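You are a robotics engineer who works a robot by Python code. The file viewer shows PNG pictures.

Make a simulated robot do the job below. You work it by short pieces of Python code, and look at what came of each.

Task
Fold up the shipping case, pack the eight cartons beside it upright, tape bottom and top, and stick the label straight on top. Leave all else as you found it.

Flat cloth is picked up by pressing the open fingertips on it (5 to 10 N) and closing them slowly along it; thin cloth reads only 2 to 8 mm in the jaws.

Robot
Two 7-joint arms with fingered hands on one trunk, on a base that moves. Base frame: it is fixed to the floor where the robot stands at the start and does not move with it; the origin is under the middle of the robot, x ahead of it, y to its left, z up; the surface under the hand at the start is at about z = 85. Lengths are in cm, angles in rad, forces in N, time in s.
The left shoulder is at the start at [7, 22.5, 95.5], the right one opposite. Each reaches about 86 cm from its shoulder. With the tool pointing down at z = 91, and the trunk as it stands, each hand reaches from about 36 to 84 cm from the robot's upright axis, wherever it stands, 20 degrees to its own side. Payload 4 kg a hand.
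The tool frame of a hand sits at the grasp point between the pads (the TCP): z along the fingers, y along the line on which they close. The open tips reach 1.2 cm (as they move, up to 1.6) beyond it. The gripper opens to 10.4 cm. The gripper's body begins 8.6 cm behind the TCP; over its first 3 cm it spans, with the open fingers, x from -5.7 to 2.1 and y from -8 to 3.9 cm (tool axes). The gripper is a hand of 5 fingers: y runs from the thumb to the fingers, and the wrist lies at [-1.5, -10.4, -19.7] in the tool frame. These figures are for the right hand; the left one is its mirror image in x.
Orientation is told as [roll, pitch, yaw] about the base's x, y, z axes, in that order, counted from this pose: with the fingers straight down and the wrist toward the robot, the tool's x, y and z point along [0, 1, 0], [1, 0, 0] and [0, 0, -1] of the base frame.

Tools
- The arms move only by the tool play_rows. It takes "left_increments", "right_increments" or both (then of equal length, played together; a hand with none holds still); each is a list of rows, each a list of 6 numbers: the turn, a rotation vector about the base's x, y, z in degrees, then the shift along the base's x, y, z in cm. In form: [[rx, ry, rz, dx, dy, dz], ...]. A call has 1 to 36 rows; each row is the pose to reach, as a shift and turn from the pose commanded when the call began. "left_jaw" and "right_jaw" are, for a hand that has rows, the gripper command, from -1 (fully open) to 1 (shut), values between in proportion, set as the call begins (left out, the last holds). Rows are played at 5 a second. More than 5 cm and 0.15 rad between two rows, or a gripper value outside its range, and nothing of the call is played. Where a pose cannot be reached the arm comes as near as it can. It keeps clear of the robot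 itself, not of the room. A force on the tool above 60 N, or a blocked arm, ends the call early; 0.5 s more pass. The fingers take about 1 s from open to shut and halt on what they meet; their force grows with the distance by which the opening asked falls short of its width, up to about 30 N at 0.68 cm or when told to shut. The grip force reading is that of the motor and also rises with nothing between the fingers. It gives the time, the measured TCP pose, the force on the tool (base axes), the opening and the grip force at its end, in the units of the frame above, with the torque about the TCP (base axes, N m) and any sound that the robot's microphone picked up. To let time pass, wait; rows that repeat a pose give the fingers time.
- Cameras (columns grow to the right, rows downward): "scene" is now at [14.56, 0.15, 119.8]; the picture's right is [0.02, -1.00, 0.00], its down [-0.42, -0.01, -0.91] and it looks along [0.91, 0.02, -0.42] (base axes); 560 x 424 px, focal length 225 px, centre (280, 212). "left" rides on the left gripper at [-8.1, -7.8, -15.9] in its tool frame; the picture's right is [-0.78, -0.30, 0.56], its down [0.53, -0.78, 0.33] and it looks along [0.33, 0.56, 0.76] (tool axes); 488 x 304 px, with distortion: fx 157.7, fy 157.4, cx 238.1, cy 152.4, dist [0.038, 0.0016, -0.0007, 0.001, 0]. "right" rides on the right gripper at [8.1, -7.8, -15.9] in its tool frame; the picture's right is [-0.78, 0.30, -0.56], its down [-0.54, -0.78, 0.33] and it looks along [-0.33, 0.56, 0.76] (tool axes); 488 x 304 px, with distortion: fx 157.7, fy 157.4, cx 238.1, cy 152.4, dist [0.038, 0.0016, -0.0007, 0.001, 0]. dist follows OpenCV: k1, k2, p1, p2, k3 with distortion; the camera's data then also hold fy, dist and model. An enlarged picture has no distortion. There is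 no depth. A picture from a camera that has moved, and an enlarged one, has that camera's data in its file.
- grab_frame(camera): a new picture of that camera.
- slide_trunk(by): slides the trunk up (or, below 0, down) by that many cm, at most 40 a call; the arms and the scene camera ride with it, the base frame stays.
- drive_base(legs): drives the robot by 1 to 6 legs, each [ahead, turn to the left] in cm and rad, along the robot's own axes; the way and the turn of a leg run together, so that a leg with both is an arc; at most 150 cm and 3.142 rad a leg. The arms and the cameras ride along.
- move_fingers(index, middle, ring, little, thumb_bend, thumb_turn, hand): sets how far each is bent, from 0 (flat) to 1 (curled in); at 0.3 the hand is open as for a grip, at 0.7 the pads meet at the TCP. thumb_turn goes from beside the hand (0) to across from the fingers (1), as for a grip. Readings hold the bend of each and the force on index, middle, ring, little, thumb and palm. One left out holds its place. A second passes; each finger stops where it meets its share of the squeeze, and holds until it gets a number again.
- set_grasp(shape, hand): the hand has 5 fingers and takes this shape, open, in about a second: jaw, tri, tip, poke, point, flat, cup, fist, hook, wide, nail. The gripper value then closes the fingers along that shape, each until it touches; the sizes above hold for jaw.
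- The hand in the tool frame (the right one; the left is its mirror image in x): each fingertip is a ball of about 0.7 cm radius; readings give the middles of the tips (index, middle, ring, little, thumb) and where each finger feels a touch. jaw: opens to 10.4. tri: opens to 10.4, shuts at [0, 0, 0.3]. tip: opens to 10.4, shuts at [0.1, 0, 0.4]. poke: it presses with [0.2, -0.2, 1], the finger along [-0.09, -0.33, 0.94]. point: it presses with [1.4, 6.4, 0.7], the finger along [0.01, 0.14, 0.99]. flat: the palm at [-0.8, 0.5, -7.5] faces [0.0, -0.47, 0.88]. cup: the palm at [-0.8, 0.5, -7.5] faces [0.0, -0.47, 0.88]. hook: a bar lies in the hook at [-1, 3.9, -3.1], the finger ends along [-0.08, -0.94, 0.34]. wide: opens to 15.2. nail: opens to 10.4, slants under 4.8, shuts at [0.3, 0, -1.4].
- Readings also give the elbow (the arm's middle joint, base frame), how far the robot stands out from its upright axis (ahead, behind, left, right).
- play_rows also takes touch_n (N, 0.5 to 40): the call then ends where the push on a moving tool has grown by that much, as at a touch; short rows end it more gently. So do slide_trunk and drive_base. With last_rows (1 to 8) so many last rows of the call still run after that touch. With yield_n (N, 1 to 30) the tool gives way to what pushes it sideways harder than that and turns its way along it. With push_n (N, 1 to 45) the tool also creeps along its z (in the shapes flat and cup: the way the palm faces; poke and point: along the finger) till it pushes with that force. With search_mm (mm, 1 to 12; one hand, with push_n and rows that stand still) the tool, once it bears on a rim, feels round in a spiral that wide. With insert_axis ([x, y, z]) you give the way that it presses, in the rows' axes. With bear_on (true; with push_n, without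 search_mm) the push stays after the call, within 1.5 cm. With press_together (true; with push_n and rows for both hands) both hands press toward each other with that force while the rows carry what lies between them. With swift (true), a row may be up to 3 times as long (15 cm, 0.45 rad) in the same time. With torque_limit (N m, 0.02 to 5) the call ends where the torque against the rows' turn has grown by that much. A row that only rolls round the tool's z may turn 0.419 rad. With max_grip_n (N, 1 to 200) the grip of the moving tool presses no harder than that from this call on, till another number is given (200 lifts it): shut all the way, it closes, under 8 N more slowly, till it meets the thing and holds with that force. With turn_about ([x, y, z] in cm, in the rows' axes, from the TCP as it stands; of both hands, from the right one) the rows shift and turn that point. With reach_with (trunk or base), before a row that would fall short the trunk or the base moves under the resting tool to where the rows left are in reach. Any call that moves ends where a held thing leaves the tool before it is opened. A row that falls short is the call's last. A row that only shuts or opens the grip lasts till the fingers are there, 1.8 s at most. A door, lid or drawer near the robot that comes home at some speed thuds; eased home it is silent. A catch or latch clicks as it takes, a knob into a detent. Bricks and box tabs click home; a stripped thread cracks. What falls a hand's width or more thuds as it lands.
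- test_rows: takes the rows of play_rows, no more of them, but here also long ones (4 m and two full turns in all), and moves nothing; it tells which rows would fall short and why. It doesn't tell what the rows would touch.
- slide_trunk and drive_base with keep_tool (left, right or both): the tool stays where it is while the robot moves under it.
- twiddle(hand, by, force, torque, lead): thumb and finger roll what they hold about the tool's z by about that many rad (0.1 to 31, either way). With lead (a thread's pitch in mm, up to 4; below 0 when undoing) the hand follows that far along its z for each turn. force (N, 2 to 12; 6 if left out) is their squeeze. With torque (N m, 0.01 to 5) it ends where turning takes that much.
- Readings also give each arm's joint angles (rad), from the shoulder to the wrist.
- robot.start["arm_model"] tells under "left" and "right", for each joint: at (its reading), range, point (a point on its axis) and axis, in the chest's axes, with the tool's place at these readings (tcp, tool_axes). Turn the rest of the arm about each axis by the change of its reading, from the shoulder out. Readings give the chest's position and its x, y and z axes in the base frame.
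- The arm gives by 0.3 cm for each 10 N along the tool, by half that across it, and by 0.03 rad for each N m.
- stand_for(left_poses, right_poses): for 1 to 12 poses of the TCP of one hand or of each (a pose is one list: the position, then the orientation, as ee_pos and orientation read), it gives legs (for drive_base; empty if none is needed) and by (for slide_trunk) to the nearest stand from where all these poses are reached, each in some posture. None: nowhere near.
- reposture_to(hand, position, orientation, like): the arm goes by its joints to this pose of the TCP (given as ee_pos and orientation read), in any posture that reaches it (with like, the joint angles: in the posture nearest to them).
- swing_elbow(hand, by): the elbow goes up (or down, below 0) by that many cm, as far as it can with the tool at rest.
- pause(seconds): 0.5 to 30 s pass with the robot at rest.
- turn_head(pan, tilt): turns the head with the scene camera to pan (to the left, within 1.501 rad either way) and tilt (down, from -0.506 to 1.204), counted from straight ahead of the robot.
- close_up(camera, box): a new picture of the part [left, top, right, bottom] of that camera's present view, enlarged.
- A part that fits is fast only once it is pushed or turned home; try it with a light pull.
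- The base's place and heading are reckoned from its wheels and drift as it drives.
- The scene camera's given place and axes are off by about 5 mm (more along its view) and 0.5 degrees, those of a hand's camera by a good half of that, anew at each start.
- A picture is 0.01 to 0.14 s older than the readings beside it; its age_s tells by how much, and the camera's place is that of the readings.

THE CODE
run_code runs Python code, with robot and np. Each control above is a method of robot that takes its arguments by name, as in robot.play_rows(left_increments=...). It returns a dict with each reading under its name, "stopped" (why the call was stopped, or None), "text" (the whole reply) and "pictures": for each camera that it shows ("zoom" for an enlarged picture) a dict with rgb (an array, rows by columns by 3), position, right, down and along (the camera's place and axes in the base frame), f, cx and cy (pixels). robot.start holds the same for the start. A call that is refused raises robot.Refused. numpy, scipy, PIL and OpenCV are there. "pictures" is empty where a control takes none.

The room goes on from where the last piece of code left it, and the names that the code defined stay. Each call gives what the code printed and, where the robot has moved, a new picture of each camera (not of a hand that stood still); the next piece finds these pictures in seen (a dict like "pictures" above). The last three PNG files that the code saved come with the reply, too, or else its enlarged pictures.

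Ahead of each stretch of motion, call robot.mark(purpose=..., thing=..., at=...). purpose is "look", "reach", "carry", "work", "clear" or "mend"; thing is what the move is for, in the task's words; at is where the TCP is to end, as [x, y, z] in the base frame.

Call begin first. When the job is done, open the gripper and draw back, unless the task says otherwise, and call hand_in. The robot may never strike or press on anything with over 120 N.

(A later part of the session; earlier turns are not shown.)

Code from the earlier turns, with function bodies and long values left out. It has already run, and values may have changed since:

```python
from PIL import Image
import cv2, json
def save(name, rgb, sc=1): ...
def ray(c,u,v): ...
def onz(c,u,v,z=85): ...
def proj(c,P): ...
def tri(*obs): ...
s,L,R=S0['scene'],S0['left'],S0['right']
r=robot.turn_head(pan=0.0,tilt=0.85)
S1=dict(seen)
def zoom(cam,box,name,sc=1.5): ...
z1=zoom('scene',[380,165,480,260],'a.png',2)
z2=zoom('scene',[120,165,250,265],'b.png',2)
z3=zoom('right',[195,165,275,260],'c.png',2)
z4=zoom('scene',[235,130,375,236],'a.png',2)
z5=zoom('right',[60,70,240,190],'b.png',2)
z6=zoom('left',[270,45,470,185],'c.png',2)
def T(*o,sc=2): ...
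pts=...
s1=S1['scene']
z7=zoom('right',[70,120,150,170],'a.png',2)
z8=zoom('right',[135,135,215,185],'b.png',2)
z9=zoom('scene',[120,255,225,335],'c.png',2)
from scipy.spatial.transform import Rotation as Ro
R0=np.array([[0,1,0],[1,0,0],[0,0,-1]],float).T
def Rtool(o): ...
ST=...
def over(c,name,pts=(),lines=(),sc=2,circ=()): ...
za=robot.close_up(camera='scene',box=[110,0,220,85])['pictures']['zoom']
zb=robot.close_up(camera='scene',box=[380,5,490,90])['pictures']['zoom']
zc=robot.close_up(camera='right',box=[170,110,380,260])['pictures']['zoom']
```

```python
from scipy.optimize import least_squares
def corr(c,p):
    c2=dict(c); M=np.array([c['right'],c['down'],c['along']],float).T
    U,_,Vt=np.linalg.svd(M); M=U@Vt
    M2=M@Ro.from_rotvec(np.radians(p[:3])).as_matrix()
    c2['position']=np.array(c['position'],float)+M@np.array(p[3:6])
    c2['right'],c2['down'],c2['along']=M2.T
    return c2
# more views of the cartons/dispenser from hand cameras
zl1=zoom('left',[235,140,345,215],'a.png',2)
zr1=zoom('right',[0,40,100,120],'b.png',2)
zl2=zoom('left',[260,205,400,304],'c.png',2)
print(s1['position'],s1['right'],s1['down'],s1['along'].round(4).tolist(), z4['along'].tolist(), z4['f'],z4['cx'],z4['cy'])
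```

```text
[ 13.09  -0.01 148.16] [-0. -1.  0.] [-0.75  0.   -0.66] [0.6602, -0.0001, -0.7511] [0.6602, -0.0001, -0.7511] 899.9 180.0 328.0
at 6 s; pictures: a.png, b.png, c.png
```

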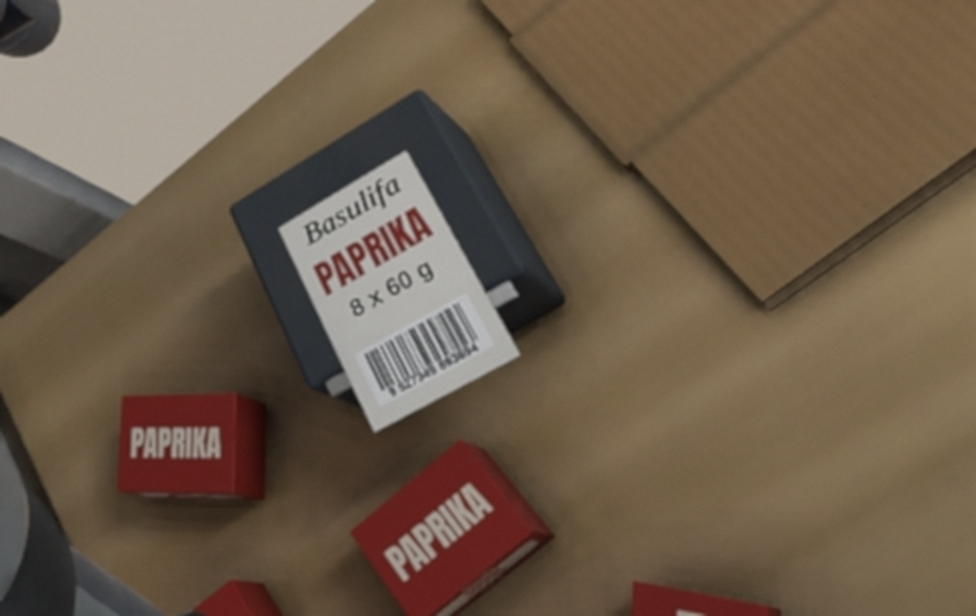

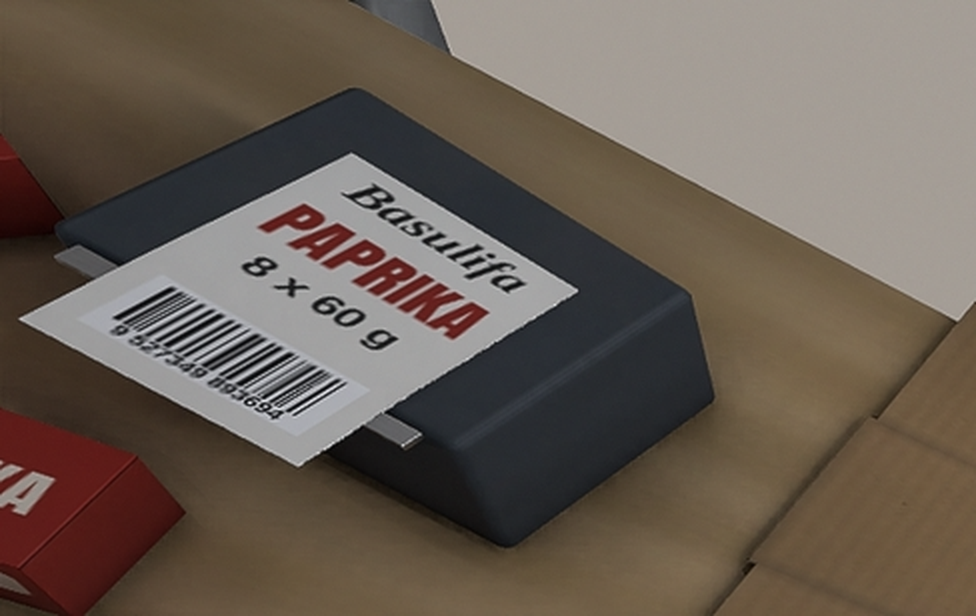

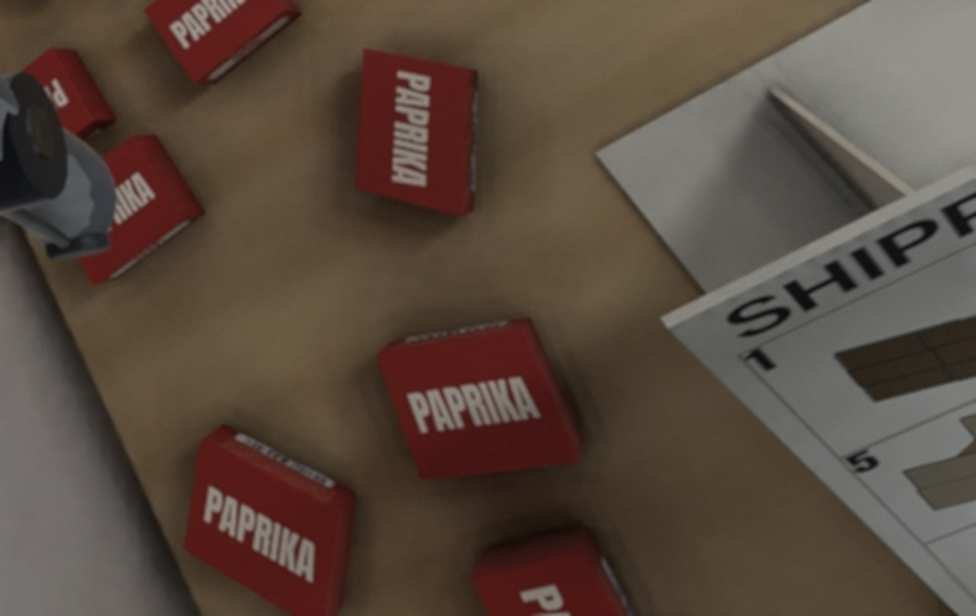

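```python
def O(cam,c,u,v,sc=2): return (cam,c,u/sc,v/sc)
PT={
'farL':[O('scene',z4,113,305),O('right',z5,346,63),O('left',z6,130,378)],
'farR':[O('scene',z4,872,220),O('right',z5,820,309),O('left',z6,496,55)],
'nearL':[O('right',z7,91,198),O('left',z6,315,577),O('left',zl1,763,303),O('right',R,30.5,54,1),O('left',L,303,146,1)],
'nearR':[O('right',z8,820,570),O('left',z6,861,195),O('right',R,246,158.5,1)],
'slotfar':[O('scene',z4,458,367),O('right',z5,526,250),O('left',z6,330,305)],
'slotnear':[O('scene',z4,495,498),O('right',z5,472,347),O('left',z6,420,371)],
'cLfar':[O('scene',z4,115,414),O('right',zr1,869,417),O('left',zl1,510,40)],
'cLnear':[O('scene',z4,126,545),O('right',zr1,748,562),O('left',zl1,626,165)],
'cRfar':[O('scene',z4,934,319),O('right',z5,803,382),O('left',z6,597,90)],
'cRnear':[O('scene',z4,1006,446),O('right',z8,899,349),O('left',z6,725,137)],
'lab_fl':[O('scene',z2,752,111),O('right',zr1,352,153),O('left',zl1,278,229)],
'lab_fr':[O('scene',z2,926,111),O('right',zr1,579,291),O('left',zl1,406,151)],
'lab_nr':[O('scene',z2,886,300),O('right',zr1,299,467),O('left',zl1,521,355)],
'lab_nl':[O('scene',z2,694,300),O('right',zr1,19,319),O('left',zl1,375,433)],
'cardTL':[O('scene',z2,852,403),O('left',zl2,670,326),O('scene',s,185.5,172.5,1)],
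'cardTR':[O('scene',z1,365,272),O('right',z3,183,472),O('scene',s,467,163.5,1)],
'cA_fl':[O('scene',z9,689,118),O('left',zl2,377,356),O('scene',s,128,301,1)],
'cA_nl':[O('scene',z9,610,298),O('left',zl2,422,478),O('scene',s,106,318,1)],
'cA_bnr':[O('scene',z9,914,389),O('scene',s,152,346,1)],
'cB_n':[O('scene',z9,469,759),O('scene',s,36,409,1)],
'cC_l':[O('scene',z9,91,300),O('left',zl2,183,546)],
'cD_nl':[O('scene',z2,589,506),O('left',zl2,203,84)][:1]+[],
'cE_fl':[O('scene',z2,462,208),O('left',zl1,122,396)],
'cE_nl':[O('scene',z2,379,283),O('left',zl1,118,491)],
'cE_bn':[O('scene',z2,534,389),O('left',zl1,264,499)],
'cF_fl':[O('scene',z2,595,410),O('left',zl1,352,533)],
'cF_bnr':[O('scene',z2,798,532),O('left',zl1,553,535)],
'roller':[O('scene',z1,319,130),O('right',z3,507,91)],
}
PT={k:v for k,v in PT.items() if len(v)>1}
tipw=lambda h,i: ST[h]['p']+ST[h]['R']@ST[h]['tips'][i]
KN=[(tipw('left',0),O('scene',za,795,510)),(tipw('left',1),O('scene',za,704,516)),(tipw('left',2),O('scene',za,609,490)),(tipw('left',4),O('scene',za,541,727)),
(tipw('right',0),O('scene',zb,257,511)),(tipw('right',1),O('scene',zb,346,517)),(tipw('right',2),O('scene',zb,447,490)),(tipw('right',4),O('scene',zb,583,741)),
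(tipw('right',1),O('right',zc,402,164)),(tipw('right',2),O('right',zc,445,186))]
def solve(PT,KN,x0=None):
    keys=list(PT); ci={'scene':0,'left':1,'right':2}
    P0=[tri(*[(c,u,v) for _,c,u,v in PT[k]])[0] for k in keys]
    def res(x):
        out=[]; C=x[:18].reshape(3,6); Ps=x[18:].reshape(-1,3)
        def e(cam,c,u,v,P,s0):
            c2=corr(c,C[ci[cam]]); d=(P-c2['position'])@c2['along']
            sig=np.hypot(0.8,s0*c['f']/d)
            return (proj(c2,P)-[u,v])/sig
        for k,P in zip(keys,Ps):
            for cam,c,u,v in PT[k]: out+=list(e(cam,c,u,v,P,0.07))
        for P,(cam,c,u,v) in KN: out+=list(e(cam,c,u,v,P,0.12))
        out+=list(C[0]/[.6,.6,.6,.6,.6,1.2])+list(C[1]/[.35,.35,.35,.3,.3,.5])+list(C[2]/[.35,.35,.35,.3,.3,.5])
        return np.array(out)
    so=least_squares(res,np.r_[np.zeros(18),np.ravel(P0)],loss='soft_l1')
    return so.x[:18].reshape(3,6),dict(zip(keys,so.x[18:].reshape(-1,3))),so
C,PP,so=solve(PT,KN); print(C, so.cost, np.abs(so.fun).max()); 
for k,v in PP.items(): print(k,v)
print(so.fun[-38:])
```

```text
[[-0.19 -0.65 -0.23 -0.69 -0.55  1.19]
 [-0.39 -0.02 -0.03 -0.21  0.13  0.16]
 [ 0.1  -0.17  0.06  0.01  0.11 -0.02]] 29.121749963996614 6.320433188219868
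farL [93.76 15.44 85.89]
farR [100.83 -27.25  86.48]
nearL [66.57 11.25 85.84]
nearR [ 72.89 -31.53  86.58]
slotfar [87.88 -3.32 86.45]
slotnear [77.82 -4.9  86.63]
cLfar [84.77 14.43 85.85]
cLnear [75.44 12.99 85.7 ]
cRfar [ 91.89 -29.03  86.48]
cRnear [ 81.92 -30.66  86.37]
lab_fl [78.94 28.73 92.68]
lab_fr [78.96 21.05 92.71]
lab_nr [67.53 20.91 92.61]
lab_nl [67.48 28.6  92.59]
cardTL [ 45.4   14.09 111.72]
cardTR [ 50.78 -27.49 111.77]
cA_fl [44.79 28.81 88.72]
cA_nl [39.83 29.29 88.96]
cA_bnr [39.17 22.47 84.43]
cB_n [28.94 29.46 88.2 ]
cC_l [39.7  42.89 88.57]
cE_fl [76.87 42.36 88.78]
cE_nl [72.2  44.54 88.7 ]
cE_bn [69.16 38.03 85.21]
cF_fl [64.7  32.9  89.01]
cF_bnr [61.49 24.91 85.09]
roller [ 80.59 -45.26  90.8 ]
[ 0.1   0.63  0.16 -0.01 -0.02 -0.6  -0.34  0.11  0.04 -0.42 -0.31  0.    0.92  0.37 -0.2  -0.29 -0.25 -0.64 -0.27  0.22 -0.31 -1.09 -0.38 -1.15 -0.92  0.99
 -1.12 -0.05 -0.09 -0.71  0.43  0.32  0.28 -0.47  0.18  0.04  0.38 -0.05]
at 6 s; pictures: none, as the robot has not moved
```

```python
CAL={'scene':C[0].copy(),'left':C[1].copy(),'right':C[2].copy()}
def cam(name,box=None):
    if box is None: c=robot.grab_frame(camera=name)['pictures'][name]
    else: c=robot.close_up(camera=name,box=[int(b) for b in box])['pictures']['zoom']
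    return corr(c,CAL[name])
sc1=corr(s1,CAL['scene'])
print('table',[onz(sc1,*p) for p in [(106,355),(499,291),(393,157),(157,181)]])
z=cam('scene',[140,300,430,424]); save('a.png',z['rgb'],2)
print('legs',[onz(sc1,*p,0) for p in [(207,370),(378,337),(410,318)]])
Lc=corr(L,CAL['left']);Rc=corr(R,CAL['right'])
print('foot',onz(Lc,334,235),onz(Lc,488,159),onz(Rc,203,211),onz(Rc,0,158), onz(corr(zl2,CAL['left']),596/2,153/2),onz(corr(z3,CAL['right']),59/2,352/2))
print('card bottom',onz(sc1,237,323),onz(sc1,395,304))
t=robot.test_rows(left_increments=[[0,0,0,10,0,-20]],right_increments=[[0,0,0,30,0,-40]]); print(t.keys()); print(t['text'])
```

```text
table [array([23.47, 42.67, 85.  ]), array([ 39.8 , -60.26,  85.  ]), array([103.38, -50.85,  85.  ]), array([86.08, 53.73, 85.  ])]
legs [array([29.55, 41.21,  0.  ]), array([ 46.38, -55.46,   0.  ]), array([ 57.03, -77.98,   0.  ])]
foot [49.49 15.15 85.  ] [52.22 -6.03 85.  ] [ 56.19 -26.25  85.  ] [51.71  2.52 85.  ] [49.55 14.73 85.  ] [ 55.02 -26.9   85.  ]
card bottom [30.82 12.35 85.  ] [ 35.97 -29.95  85.  ]
dict_keys(['stopped', 'text', 'right hand would fall short', 'left fingertips at the last pose, as now bent (base frame)', 'right fingertips at the last pose, as now bent (base frame)', 'pictures'])
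right hand would fall short: row 1 (row 1: joint 7 at its end (1 is at the shoulder); short by 9.4 cm and 0.0 rad; no clear posture reaches the last pose from here; it does with the base 10.0 cm ahead and 0.0 to the left and the trunk moved by -15.0; with reach_with the robot looks for a place from which the rows are in reach)
left fingertips at the last pose, as now bent (base frame): [[73.9, 18.2, 115.9], [74.0, 19.9, 115.8], [74.1, 21.6, 116.2], [73.8, 23.1, 118.1], [62.2, 18.8, 116.0]]
right fingertips at the last pose, as now bent (base frame): [[92.7, -21.5, 95.3], [92.8, -23.2, 95.2], [92.8, -24.9, 95.6], [92.6, -26.4, 97.5], [81.0, -22.1, 95.4]]
at 6 s; pictures: scene, a.png
```

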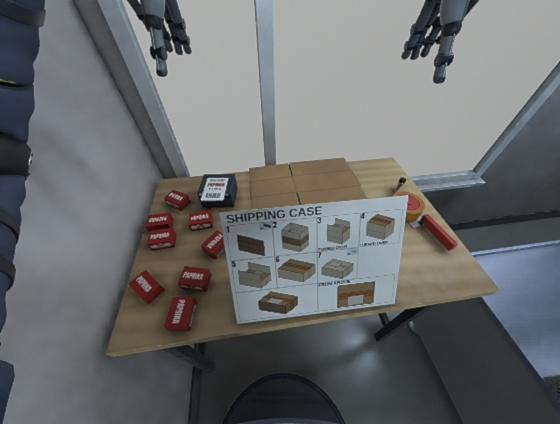

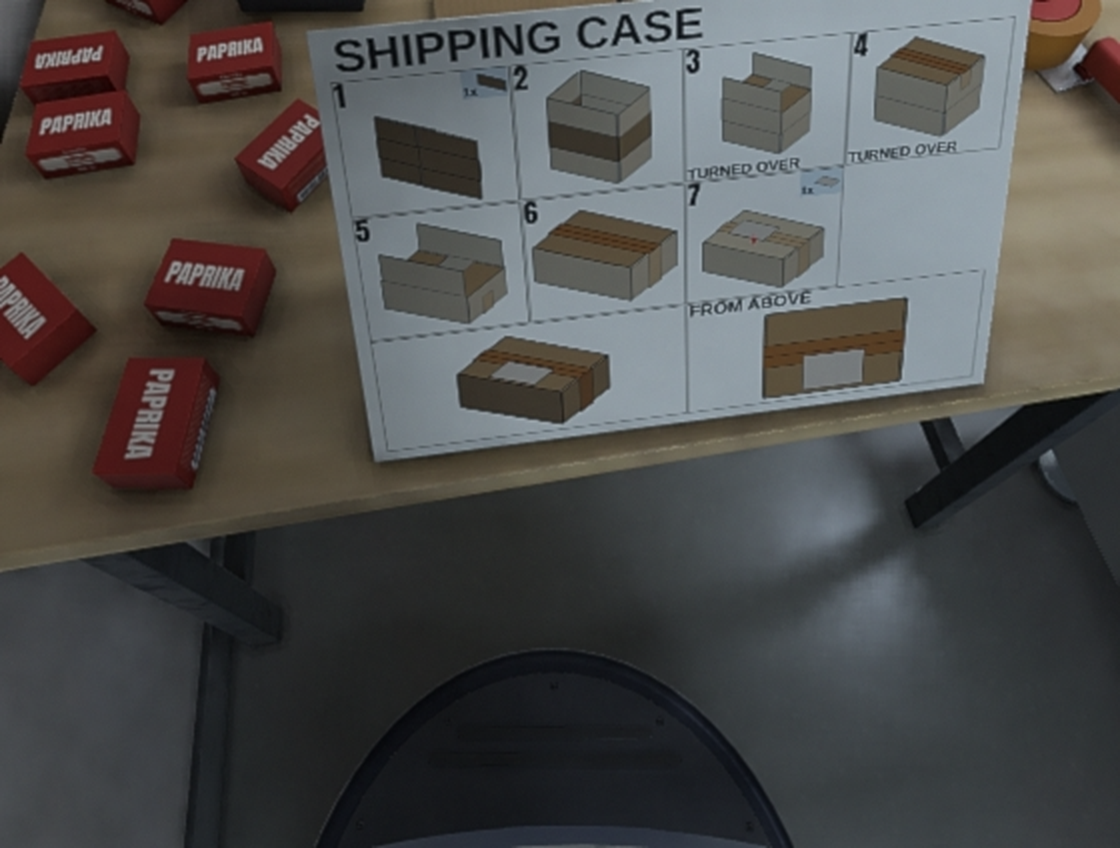

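```python
AM=robot.start['arm_model']
def rodr(a,t):
    a=np.asarray(a,float);a=a/np.linalg.norm(a);K=np.array([[0,-a[2],a[1]],[a[2],0,-a[0]],[-a[1],a[0],0]])
    return np.eye(3)+np.sin(t)*K+(1-np.cos(t))*K@K
def fk(h,q,full=False):
    m=AM[h];Rr=np.eye(3);t=np.zeros(3);P=[];A=[]
    for i in range(7):
        p=np.array(m['point'][i]);a=np.array(m['axis'][i])
        P.append(Rr@p+t);A.append(Rr@a)
        Ri=rodr(a,q[i]-m['at'][i]); t=Rr@(p-Ri@p)+t; Rr=Rr@Ri
    tcp=Rr@np.array(m['tcp'])+t; Rt=Rr@np.array(m['tool_axes']).T
    return (tcp,Rt,np.array(P),np.array(A)) if full else (tcp,Rt)
def ik(h,p,Rt,q0,w=0.0,qn=None,it=60):
    """p,Rt in chest frame; damped least squares from q0, with soft pull away from limits"""
    q=np.array(q0,float);rg=np.array(AM[h]['range'])
    for k in range(it):
        tcp,Rc,P,A=fk(h,q,True)
        e=np.r_[p-tcp,20*Ro.from_matrix(Rt@Rc.T).as_rotvec()]
        if np.linalg.norm(e)<0.02 and w==0: break
        J=np.vstack([np.cross(A,tcp-P).T,20*A.T])
        n=np.linalg.norm(e); e2=e*min(1,8/max(n,1e-9))
        act=np.ones(7,bool)
        for _ in range(3):
            Jm=J*act; Jp=Jm.T@np.linalg.inv(Jm@Jm.T+1.0*np.eye(6)); dq=Jp@e2
            if w: dq+=(np.eye(7)-Jp@Jm)@(w*((qn if qn is not None else rg.mean(1))-q)*act)
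            bad=((q+dq<rg[:,0])&(dq<0))|((q+dq>rg[:,1])&(dq>0))
            if not (bad&act).any(): break
            act&=~bad
        q=np.clip(q+dq,rg[:,0],rg[:,1])
    tcp,Rc,P,A=fk(h,q,True)
    return q,np.linalg.norm(p-tcp),np.linalg.norm(Ro.from_matrix(Rt@Rc.T).as_rotvec()),P
TH=np.radians(8.7); RT=Ro.from_euler('z',TH).as_matrix()
toT=lambda P: RT.T@np.array(P,float)
fromT=lambda P: RT@np.array(P,float)
for k,v in PP.items(): print(k,toT(v))
print('table',[toT(onz(sc1,*p)) for p in [(106,355),(499,291),(393,157),(157,181)]])
print('wall',[toT(onz(sc1,*p,0)) for p in [(193,375),(188,420)]])
print('window post',toT(tri((corr(z4,CAL['scene']),240/2,20/2),(corr(z5,CAL['right']),470/2,60/2))[0]))
for h in ('left','right'):
    t_,R_,P_,A_=fk(h,AM[h]['at'],True); print(h,np.linalg.norm(P_[3]-P_[1]),np.linalg.norm(P_[5]-P_[3]),R_.T@(P_[5]-t_),R_.T@A_[6])
```

```text
farL [95.02  1.08 85.89]
farR [ 95.55 -42.18  86.48]
nearL [67.5   1.05 85.84]
nearR [ 67.28 -42.2   86.58]
slotfar [ 86.37 -16.58  86.45]
slotnear [ 76.19 -16.61  86.63]
cLfar [85.97  1.45 85.85]
cLnear [76.54  1.43 85.7 ]
cRfar [ 86.45 -42.59  86.48]
cRnear [ 76.34 -42.7   86.37]
lab_fl [82.37 16.46 92.68]
lab_fr [81.23  8.87 92.71]
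lab_nr [69.91 10.46 92.61]
lab_nl [71.03 18.06 92.59]
cardTL [ 47.01   7.06 111.72]
cardTR [ 46.03 -34.85 111.77]
cA_fl [48.64 21.7  88.72]
cA_nl [43.8  22.93 88.96]
cA_bnr [42.12 16.29 84.43]
cB_n [33.07 24.74 88.2 ]
cC_l [45.73 36.39 88.57]
cE_fl [82.39 30.25 88.78]
cE_nl [78.11 33.1  88.7 ]
cE_bn [74.12 27.13 85.21]
cF_fl [68.93 22.73 89.01]
cF_bnr [64.55 15.32 85.09]
roller [ 72.82 -56.93  90.8 ]
table [array([29.65, 38.63, 85.  ]), array([ 30.23, -65.59,  85.  ]), array([ 94.49, -65.9 ,  85.  ]), array([93.22, 40.09, 85.  ])]
wall [array([34.26, 43.53,  0.  ]), array([16.47, 43.96,  0.  ])]
window post [ 86.83  -8.15 105.35]
left 33.05654095636747 31.06750553230819 [  1.49 -10.44 -19.72] [-0.  -0.6 -0.8]
right 33.05630499617282 31.068910505519824 [ -1.49 -10.45 -19.72] [-0.   0.6  0.8]
at 6 s; pictures: none, as the robot has not moved
```

```python
robot.mark(purpose="look",thing="shipping case",at=[57,-22,135.5])
r=robot.turn_head(pan=-0.75,tilt=0.9)
S2=corr(robot.grab_frame(camera='scene')['pictures']['scene'],CAL['scene']); save('a.png',S2['rgb'],2)
```

```text
at 7 s; pictures: scene, a.png
```

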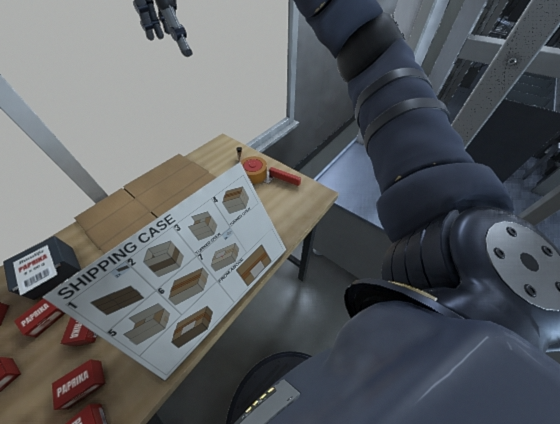

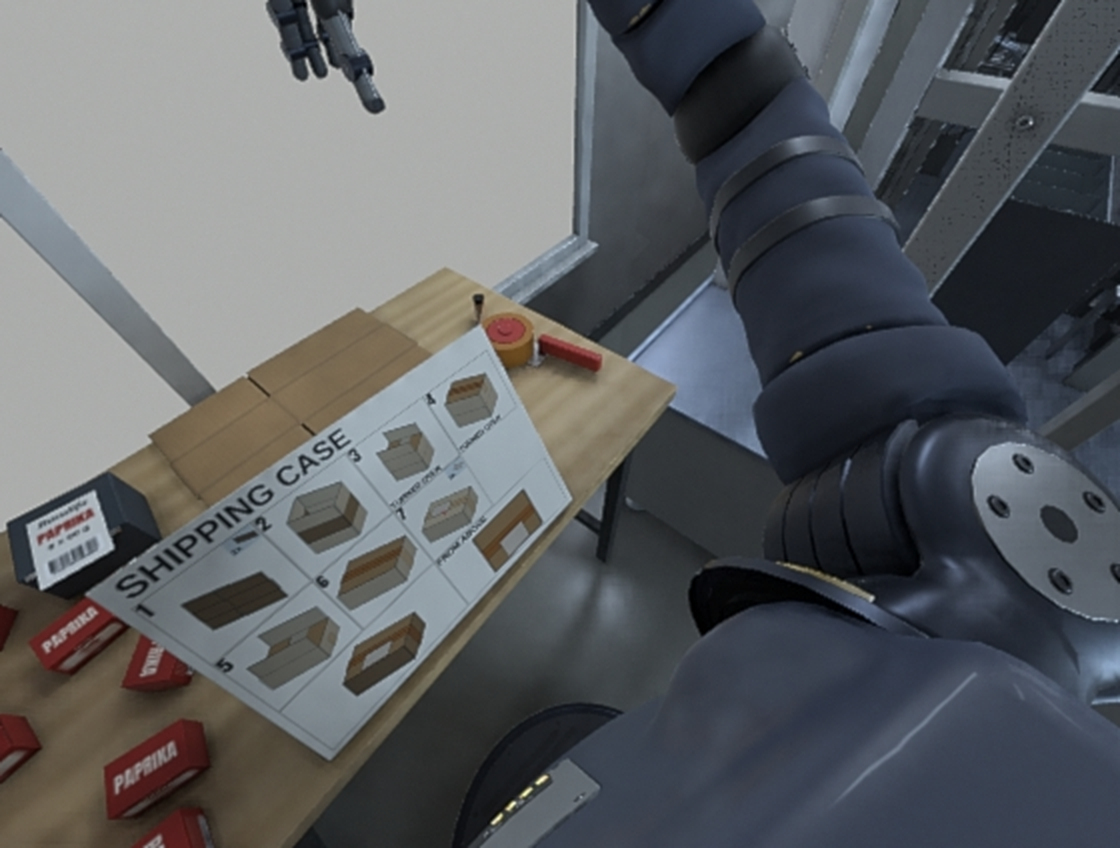

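```python
def sim_legs(legs,p=(0.23,0.14,0.001)):
    x,y,t=p
    for d,a in legs:
        for i in range(50):
            x+=d/50*np.cos(t+a/100);y+=d/50*np.sin(t+a/100);t+=a/50
    return np.array([x,y,t])
tg=fromT([14.3,-13.5,0])
f=lambda v: sim_legs([[0,v[0]],[v[1],0.1],[4,TH-0.001-0.1-v[0]]])[:2]-tg[:2]
v=least_squares(f,[-0.7,17]).x
legs=[[0,float(v[0])],[float(v[1]),0.1],[4,float(TH-0.001-0.1-v[0])]]; print(legs,sim_legs(legs))
robot.mark(purpose="reach",thing="shipping case",at=[76,-24,135.5])
r=robot.drive_base(legs=legs); print(r['stopped'])
r=robot.turn_head(pan=0.0,tilt=0.85); print(r['text'])
```

```text
[[0, -0.7556209327915676], [15.990378996101223, 0.1], [4, 0.8064645777150743]] [ 16.18 -11.18   0.15]
stopped in leg 2: the robot was blocked (the scanner: something stands in an arm's way); the commanded pose is now the measured one
time: 18.0
left_ee_pos: [68.99, -32.17, 136.2]
left_orientation: [0.001, 0.001, -0.675]
left_contact_force: [-1.7, -0.3, 0.2]
left_torque: [0.01, 0.03, 0.01]
left_width: 10.37
left_grip_force: 0.1
left_shape: jaw
left_bend: [0.3, 0.3, 0.3, 0.3, 0.3, 0.97]
left_finger forces: [0.1, 0.0, 0.0, 0.0, 0.0, 0.1]
left_fingertips: [[-0.64, 5.84, 0.3], [1.11, 5.96, 0.35], [2.76, 6.01, -0.11], [4.31, 5.71, -1.86], [-0.02, -5.93, 0.22]]
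left_joint angles: [1.677, 0.49, -0.752, 1.497, 1.004, -2.012, 0.677]
left_elbow: [63.07, -4.73, 132.61]
right_ee_pos: [42.51, -63.37, 135.59]
right_orientation: [-0.001, 0.001, -0.674]
right_contact_force: [-0.3, -0.3, 0.0]
right_torque: [-0.04, -0.01, 0.01]
right_width: 10.4
right_grip_force: 0.2
right_shape: jaw
right_bend: [0.3, 0.3, 0.3, 0.3, 0.3, 0.97]
right_finger forces: [0.1, 0.0, 0.0, 0.3, 0.0, 0.0]
right_fingertips: [[0.61, 5.82, 0.19], [-1.09, 5.96, 0.37], [-2.84, 5.84, -0.03], [-4.29, 5.68, -1.92], [0.02, -5.93, 0.13]]
right_touch: [-, -, -, [-4.79, 6.28, -1.58], -]
right_joint angles: [1.815, 0.695, -1.014, 1.562, -1.89, 1.845, -2.405]
right_elbow: [10.87, -63.99, 134.86]
trunk travel left (down, up): [-77.0, 17.0]
robot x, y, heading: [12.1, -10.49, -0.676]
stands out: [65.7, 27.0, 44.9, 50.4]
chest position: [11.86, -10.6, 127.56]
chest axes: [[0.7809, -0.6247, -0.0001], [0.6247, 0.7809, 0.0], [0.0001, 0.0, 1.0]]
head pan, tilt: [0.0, 0.848]
stops so far: 1
at 18 s; pictures: scene, right, left
```

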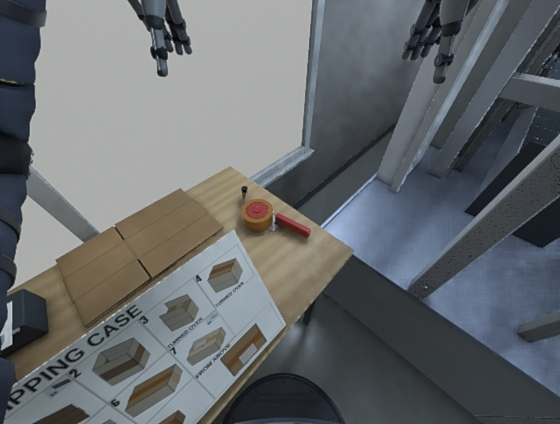

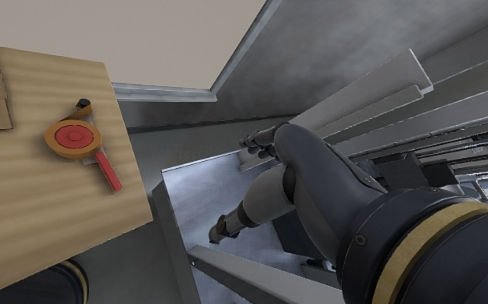

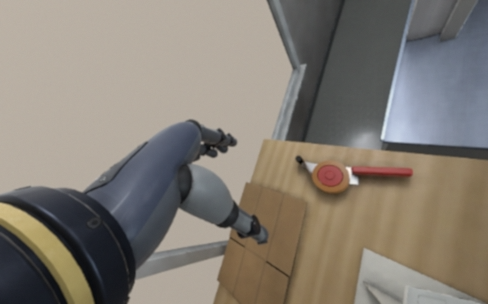

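```python
S3={k:corr(v,CAL[k]) for k,v in seen.items()}
g1=cam('scene',[228,178,318,246]); save('a.png',g1['rgb'],2)
g2=cam('right',[25,90,150,200]); save('b.png',g2['rgb'],2)
g3=cam('left',[290,135,420,215]); save('c.png',g3['rgb'],2)
P,e=tri((S3['scene'],412,289),(S3['right'],190,258)); print(toT(P),e)
P,e=tri((S3['scene'],377,175),(S3['right'],240,165)); print(toT(P),e)
P,e=tri((S3['scene'],313,150),(S3['right'],217,99),(S3['left'],305,65)); print('window corner',toT(P),e)
```

```text
[  8.09 -76.71  70.75] [0.64, 0.64]
[  40.2  -109.88   83.89] [3.09, 3.09]
window corner [  94.96 -133.83   60.14] [0.22, 0.37, 0.36]
at 18 s; pictures: a.png, b.png, c.png
```

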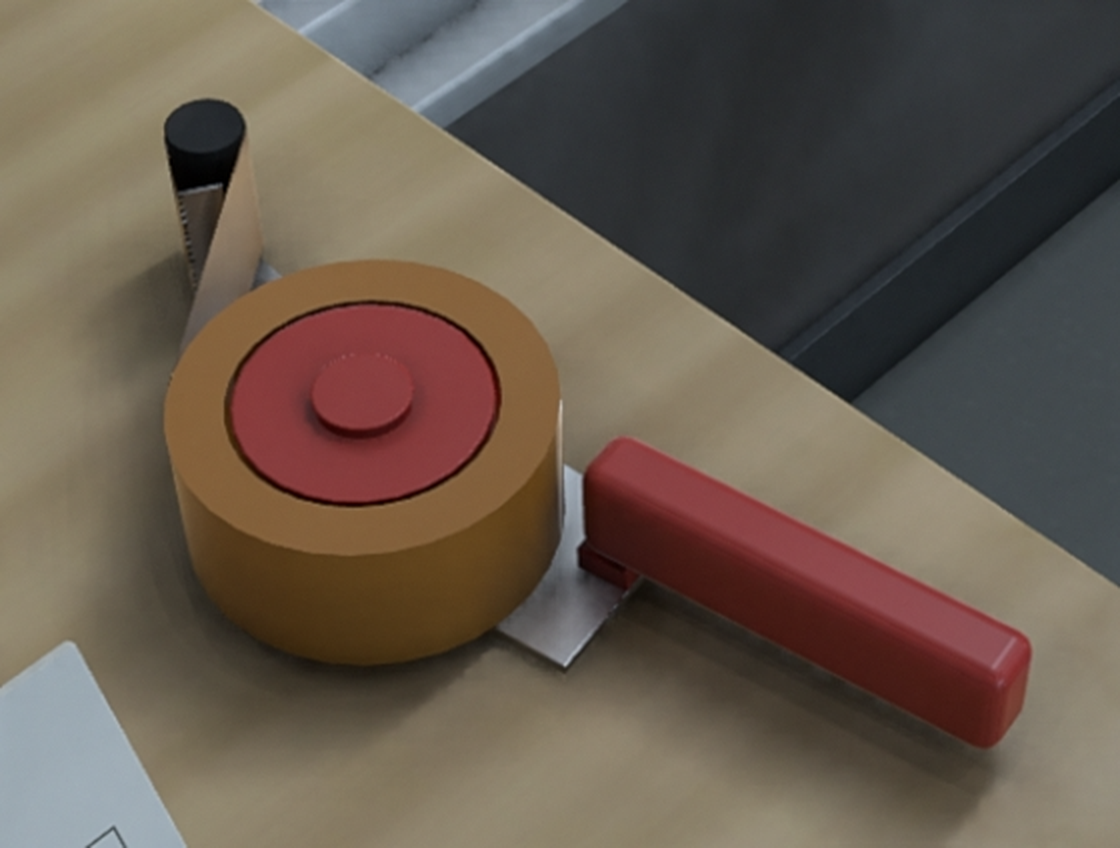

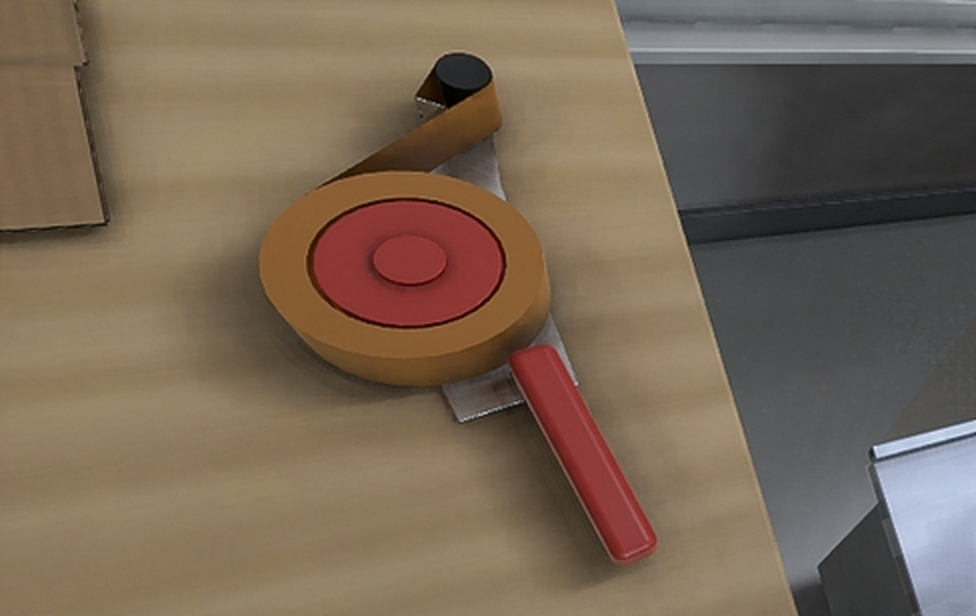

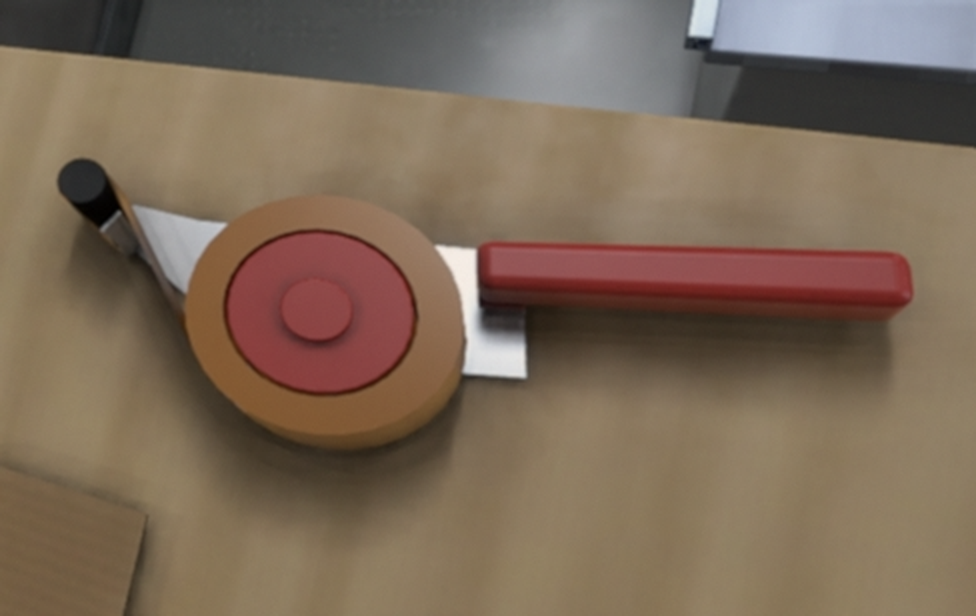

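```python
g4=cam('right',[66,92,120,126]); save('a.png',g4['rgb'],2)
g5=cam('left',[285,148,339,182]); save('b.png',g5['rgb'],2)
g6=cam('scene',[228,180,268,210]); save('c.png',g6['rgb'],2)
G={'roller_top':[(g1,205,127),(g2,463,75),(g3,84,180)],
'hub_top':[(g1,363,391),(g2,410,259),(g3,316,309)],
'plate_corner':[(g1,567,667),(g2,460,421),(g3,526,378)],
'handle_end_top':[(g1,1008,655),(g2,634,548),(g3,908,277)],
'handle_start_top':[(g1,606,456),(g2,534,350),(g3,486,265)],
'blade_tip_top':[(g1,177,192),(g2,416,97),(g3,100,230)],
}
for k,v in G.items(): P,e=T(*v); print(k,toT(P),e)
```

```text
roller_top [ 72.22 -57.78  90.88] [0.02, 0.12, 0.12]
hub_top [ 61.   -53.66  91.06] [0.08, 0.06, 0.05]
plate_corner [ 53.4  -53.56  85.61] [0.1, 0.08, 0.03]
handle_end_top [ 43.   -59.3   90.12] [0.05, 0.06, 0.07]
handle_start_top [ 55.43 -57.4   89.55] [0.04, 0.07, 0.08]
blade_tip_top [ 70.96 -55.52  90.62] [0.03, 0.05, 0.05]
at 18 s; pictures: a.png, b.png, c.png
```

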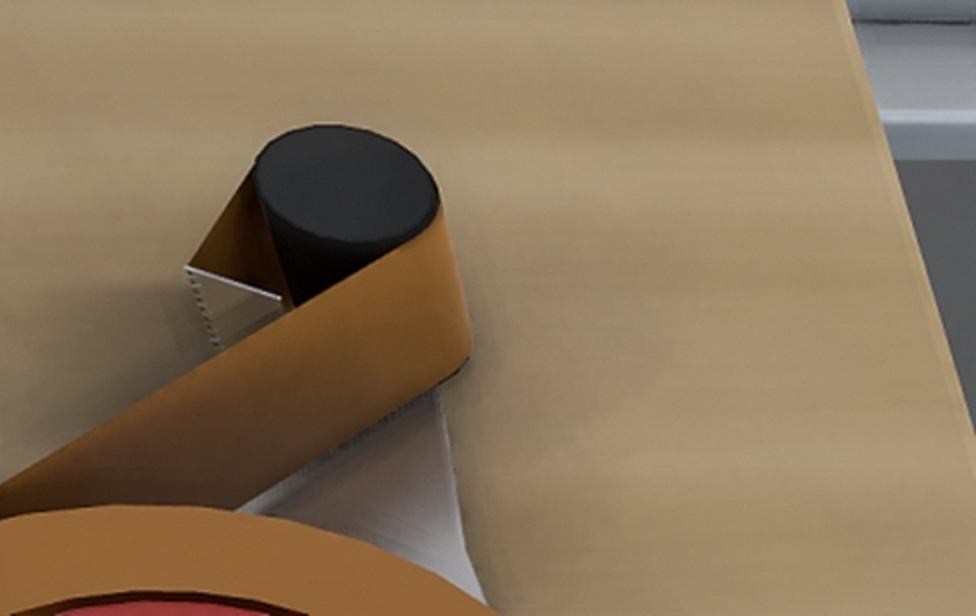

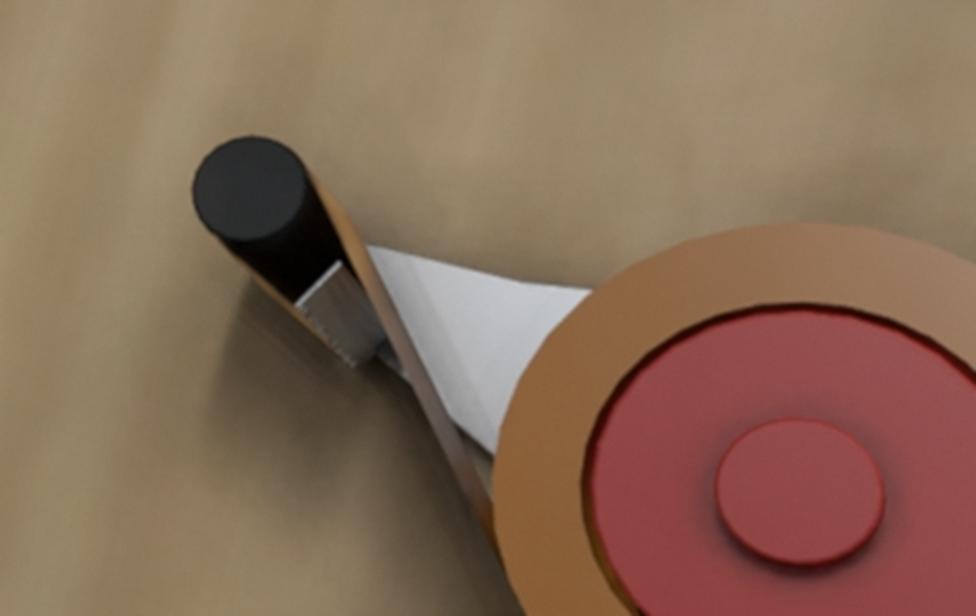

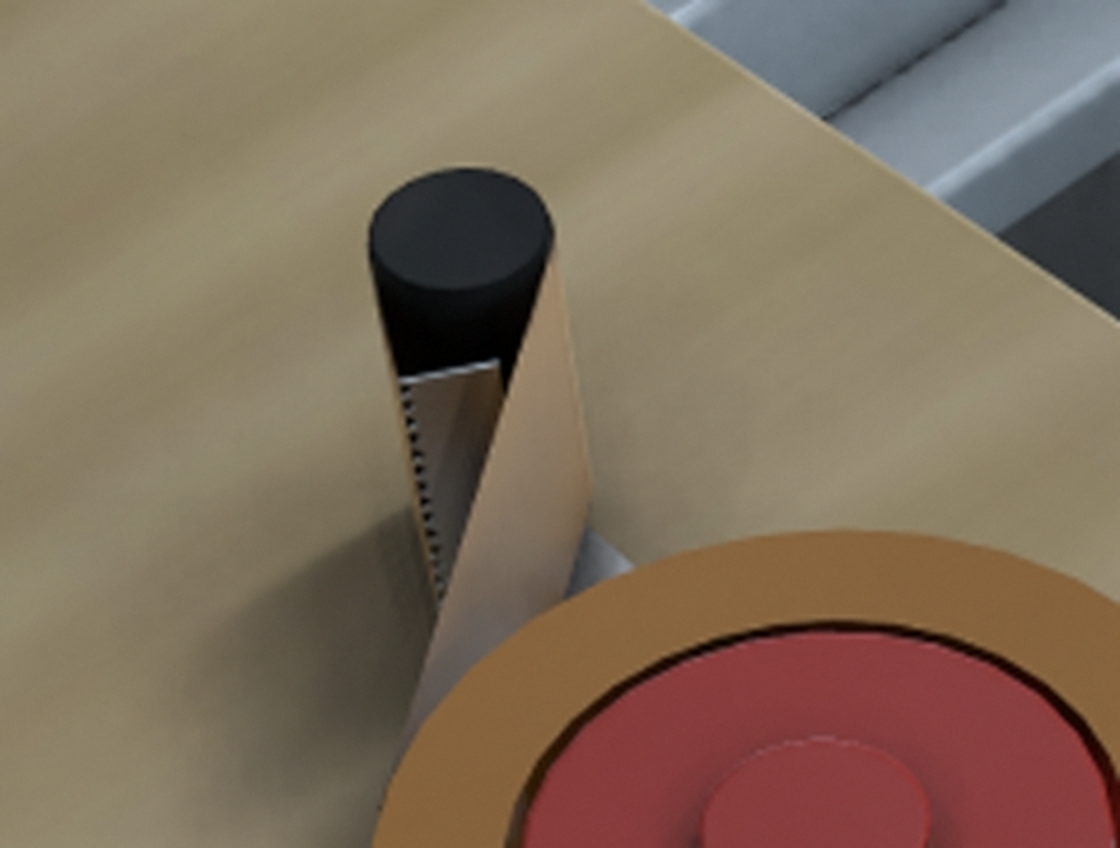

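```python
OFF=np.zeros(3)   # T = RT.T@(base-OFF)
def toT(P): return RT.T@(np.array(P,float)-OFF)
def fromT(P): return RT@np.array(P,float)+OFF
cur=dict(r); CMD={}
HS=('left','right')
def meas(h): return toT(cur[h+'_ee_pos']), RT.T@Rtool(cur[h+'_orientation'])
def sync(*hs):
    for h in hs or HS: CMD[h]=meas(h)
def upd(r):
    for k,v in r.items():
        if k!='pictures': cur[k]=v
    for h in HS:
        if h+'_touch' not in r and h+'_ee_pos' in r: cur.pop(h+'_touch',None)
    return r
def tips(h):
    p,Rm=meas(h); return np.array(cur[h+'_fingertips'])@Rm.T+p
def F(h): return RT.T@np.array(cur[h+'_contact_force'])
def show(*hs):
    if cur.get('stopped'): print('STOP',cur['stopped'])
    for h in hs or HS:
        p,Rm=meas(h)
        print(h[0],'p',p,'err',p-CMD[h][0],'%.1fdeg'%np.degrees(Ro.from_matrix(Rm@CMD[h][1].T).magnitude()),'F',F(h),'w',cur[h+'_width'],'ff',cur[h+'_finger forces'],'el',toT(cur[h+'_elbow']),'q',cur[h+'_joint angles'])
    for l in cur['text'].split('\n'):
        if any(w in l for w in ('sound','heard','short','slid','left the')): print('  >>',l)
def rot(ax,deg): return Ro.from_euler(ax,deg,degrees=True).as_matrix()
def slerp(Ra,Rb,t): return Ro.from_rotvec(Ro.from_matrix(Rb@Ra.T).as_rotvec()*t).as_matrix()@Ra
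def rows_of(h,poses):
    p0,Rm0=CMD[h]
    return [[float(x) for x in np.r_[np.degrees(RT@Ro.from_matrix(Rm@Rm0.T).as_rotvec()),RT@(np.array(p)-p0)]] for p,Rm in poses]
def dense(start,wps,n=40,rnd=0):
    out=[start]
    for p,Rm in wps:
        a,Ra=out[-1]; p=np.array(p,float)
        out+=[(a+(p-a)*t,slerp(Ra,Rm,t)) for t in np.arange(1,n+1)/n]
    return out
def timed(D,v=3.5,w=0.12,ease=True,smooth=0):
    """D: dict hand->dense pose list (same length). returns dict hand->rows poses"""
    hs=list(D);N=len(D[hs[0]]);ds=np.zeros(N-1)
    for h in hs:
        for i in range(N-1):
            (a,Ra),(b,Rb)=D[h][i],D[h][i+1]
            ds[i]=max(ds[i],np.linalg.norm(b-a)/v,np.arccos(np.clip((np.trace(Rb@Ra.T)-1)/2,-1,1))/w)
    S=np.r_[0,np.cumsum(ds+1e-9)];tot=S[-1]
    n=max(1,int(np.ceil(tot+(1 if ease and tot>2 else 0))))
    wgt=np.ones(n)
    if ease and n>3: wgt[0]=.55;wgt[-1]=.45
    u=np.cumsum(wgt)/wgt.sum()*tot
    out={}
    for h in hs:
        Pp=np.array([d[0] for d in D[h]]);L_=[]
        for x in u:
            i=min(np.searchsorted(S,x,'right')-1,N-2);t=np.clip((x-S[i])/(S[i+1]-S[i]),0,1)
            if smooth:
                k=min(smooth,x,tot-x); xs=x+np.linspace(-k,k,9)
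                pp=np.array([np.interp(xs,S,Pp[:,j]).mean() for j in range(3)])
            else: pp=Pp[i]+(Pp[i+1]-Pp[i])*t
            L_.append((pp,slerp(D[h][i][1],D[h][i+1][1],t)))
        out[h]=L_
    return out
def plan(left=None,right=None,v=3.8,w=0.13,smooth=1.0,ease=True):
    W={h:x for h,x in (('left',left),('right',right)) if x is not None}
    m=max(len(x) for x in W.values())
    D={h:dense(CMD[h],x,n=int(24*m/len(x))) for h,x in W.items()}
    return timed(D,v,w,ease,smooth)
def test(P):
    n=len(next(iter(P.values()))); idx=list(range(n)) if n<=36 else sorted(set(np.linspace(0,n-1,36).round().astype(int)))
    t=robot.test_rows(**{h+'_increments':rows_of(h,[P[h][i] for i in idx]) for h in P})
    bad=[l for l in t['text'].split('\n') if 'fingertips' not in l]
    return ' | '.join(bad)
def play(P,jl=None,jr=None,quiet=False,**kw):
    n=len(next(iter(P.values()))); k=int(np.ceil(n/36)); cuts=np.linspace(0,n,k+1).round().astype(int)
    for a,b in zip(cuts[:-1],cuts[1:]):
        args={h+'_increments':rows_of(h,P[h][a:b]) for h in P}
        if jl is not None and a==0: args['left_jaw']=float(jl)
        if jr is not None and a==0: args['right_jaw']=float(jr)
        r=upd(robot.play_rows(**args,**kw))
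        if r['stopped'] or kw.get('push_n') or kw.get('yield_n'):
            sync(*P)
            if r['stopped']: break
        else:
            for h in P: CMD[h]=(np.array(P[h][b-1][0],float),P[h][b-1][1])
    if not quiet: show(*P)
    return r
def mark(purpose,thing,p): robot.mark(purpose=purpose,thing=thing,at=[float(x) for x in fromT(p)])
def jaw(w): return float(np.clip(1-2*w/10.4,-1,1))
sync()
p,Rm=CMD['right']; hd=cur['robot x, y, heading'][2]-TH
tgt=p+rot('z',np.degrees(hd))@np.array([7,12,0.])
Pl=plan(right=[(tgt,Rm)]); print(test(Pl))
mark('reach','shipping case',tgt); play(Pl)
print(cur['stands out'], cur['robot x, y, heading'])
```

```text
every row is in reach
r p [ 45.96 -65.95 135.57] err [-0.05  0.16 -0.02] 0.1deg F [-0.02 -0.1  -0.1 ] w 10.4 ff [0.0, 0.1, 0.0, 0.0, 0.1, 0.0] el [ 11.76 -60.9  138.25] q [1.895, 0.335, -1.175, 1.189, -1.96, 1.712, -2.377]
[71.5, 27.0, 44.9, 39.5] [12.1, -10.49, -0.676]
at 19 s; pictures: scene, right
```

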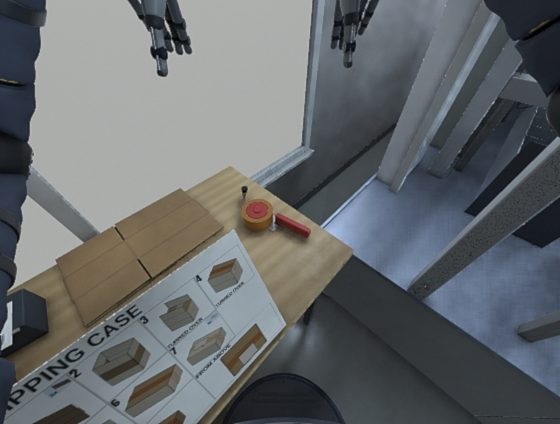

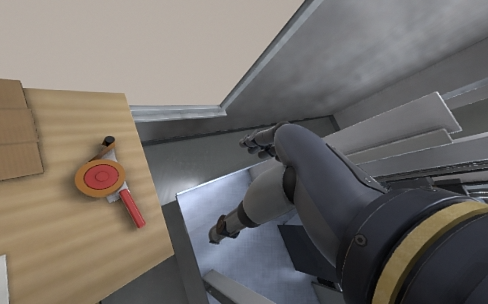

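```python
mark('reach','shipping case',[78,-24,135.5])
r=upd(robot.drive_base(legs=[[4.2,TH+0.676]])); sync(); print(r['stopped'],cur['robot x, y, heading'],toT(list(cur['robot x, y, heading'][:2])+[0]))
show()
```

```text
None [15.58, -11.7, 0.169] [ 13.63 -13.92   0.  ]
l p [ 71.64   6.06 136.13] err [0. 0. 0.] 0.0deg F [-0.24  0.44 -0.6 ] w 10.37 ff [0.1, 0.0, 0.0, 0.0, 0.0, 0.1] el [ 49.6   23.46 132.01] q [1.677, 0.49, -0.752, 1.497, 1.004, -2.012, 0.677]
r p [ 78.03 -22.72 135.5 ] err [0. 0. 0.] 0.0deg F [ 0.55 -0.39 -0.7 ] w 10.4 ff [0.0, 0.0, 0.0, 0.1, 0.0, 0.0] el [ 51.1  -44.96 138.35] q [1.894, 0.339, -1.175, 1.196, -1.962, 1.71, -2.374]
at 22 s; pictures: scene, right, left
```

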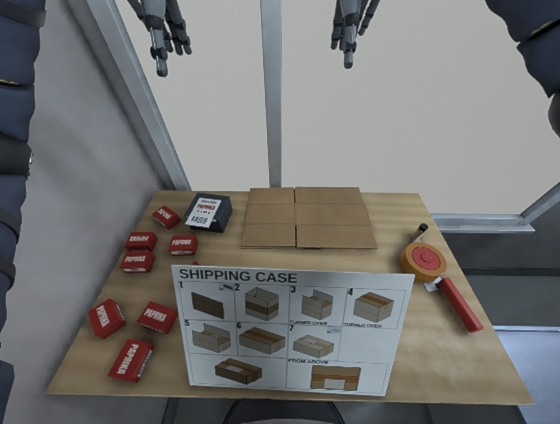

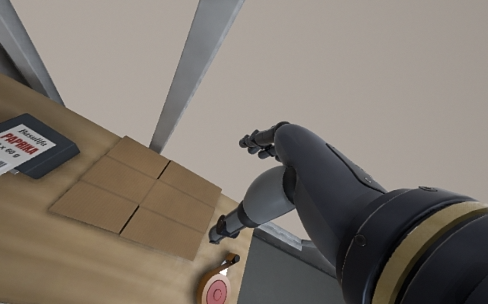

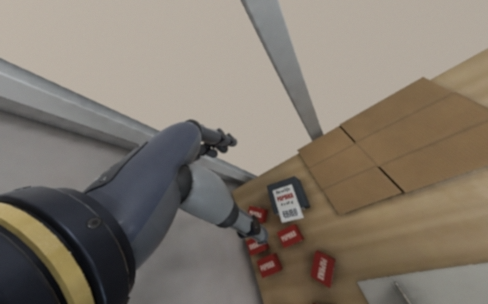

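```python
def camT(name,box=None):
    c=cam(name,box); c['position']=toT(c['position'])
    for k in ('right','down','along'): c[k]=RT.T@c[k]
    return c
h1=camT('scene',[230,160,390,281]); save('a.png',h1['rgb'],2)
h2=camT('right',[35,130,245,268]); save('b.png',h2['rgb'],2)
h3=camT('left',[260,70,488,225]); save('c.png',h3['rgb'],2)
```

```text
at 22 s; pictures: a.png, b.png, c.png
```

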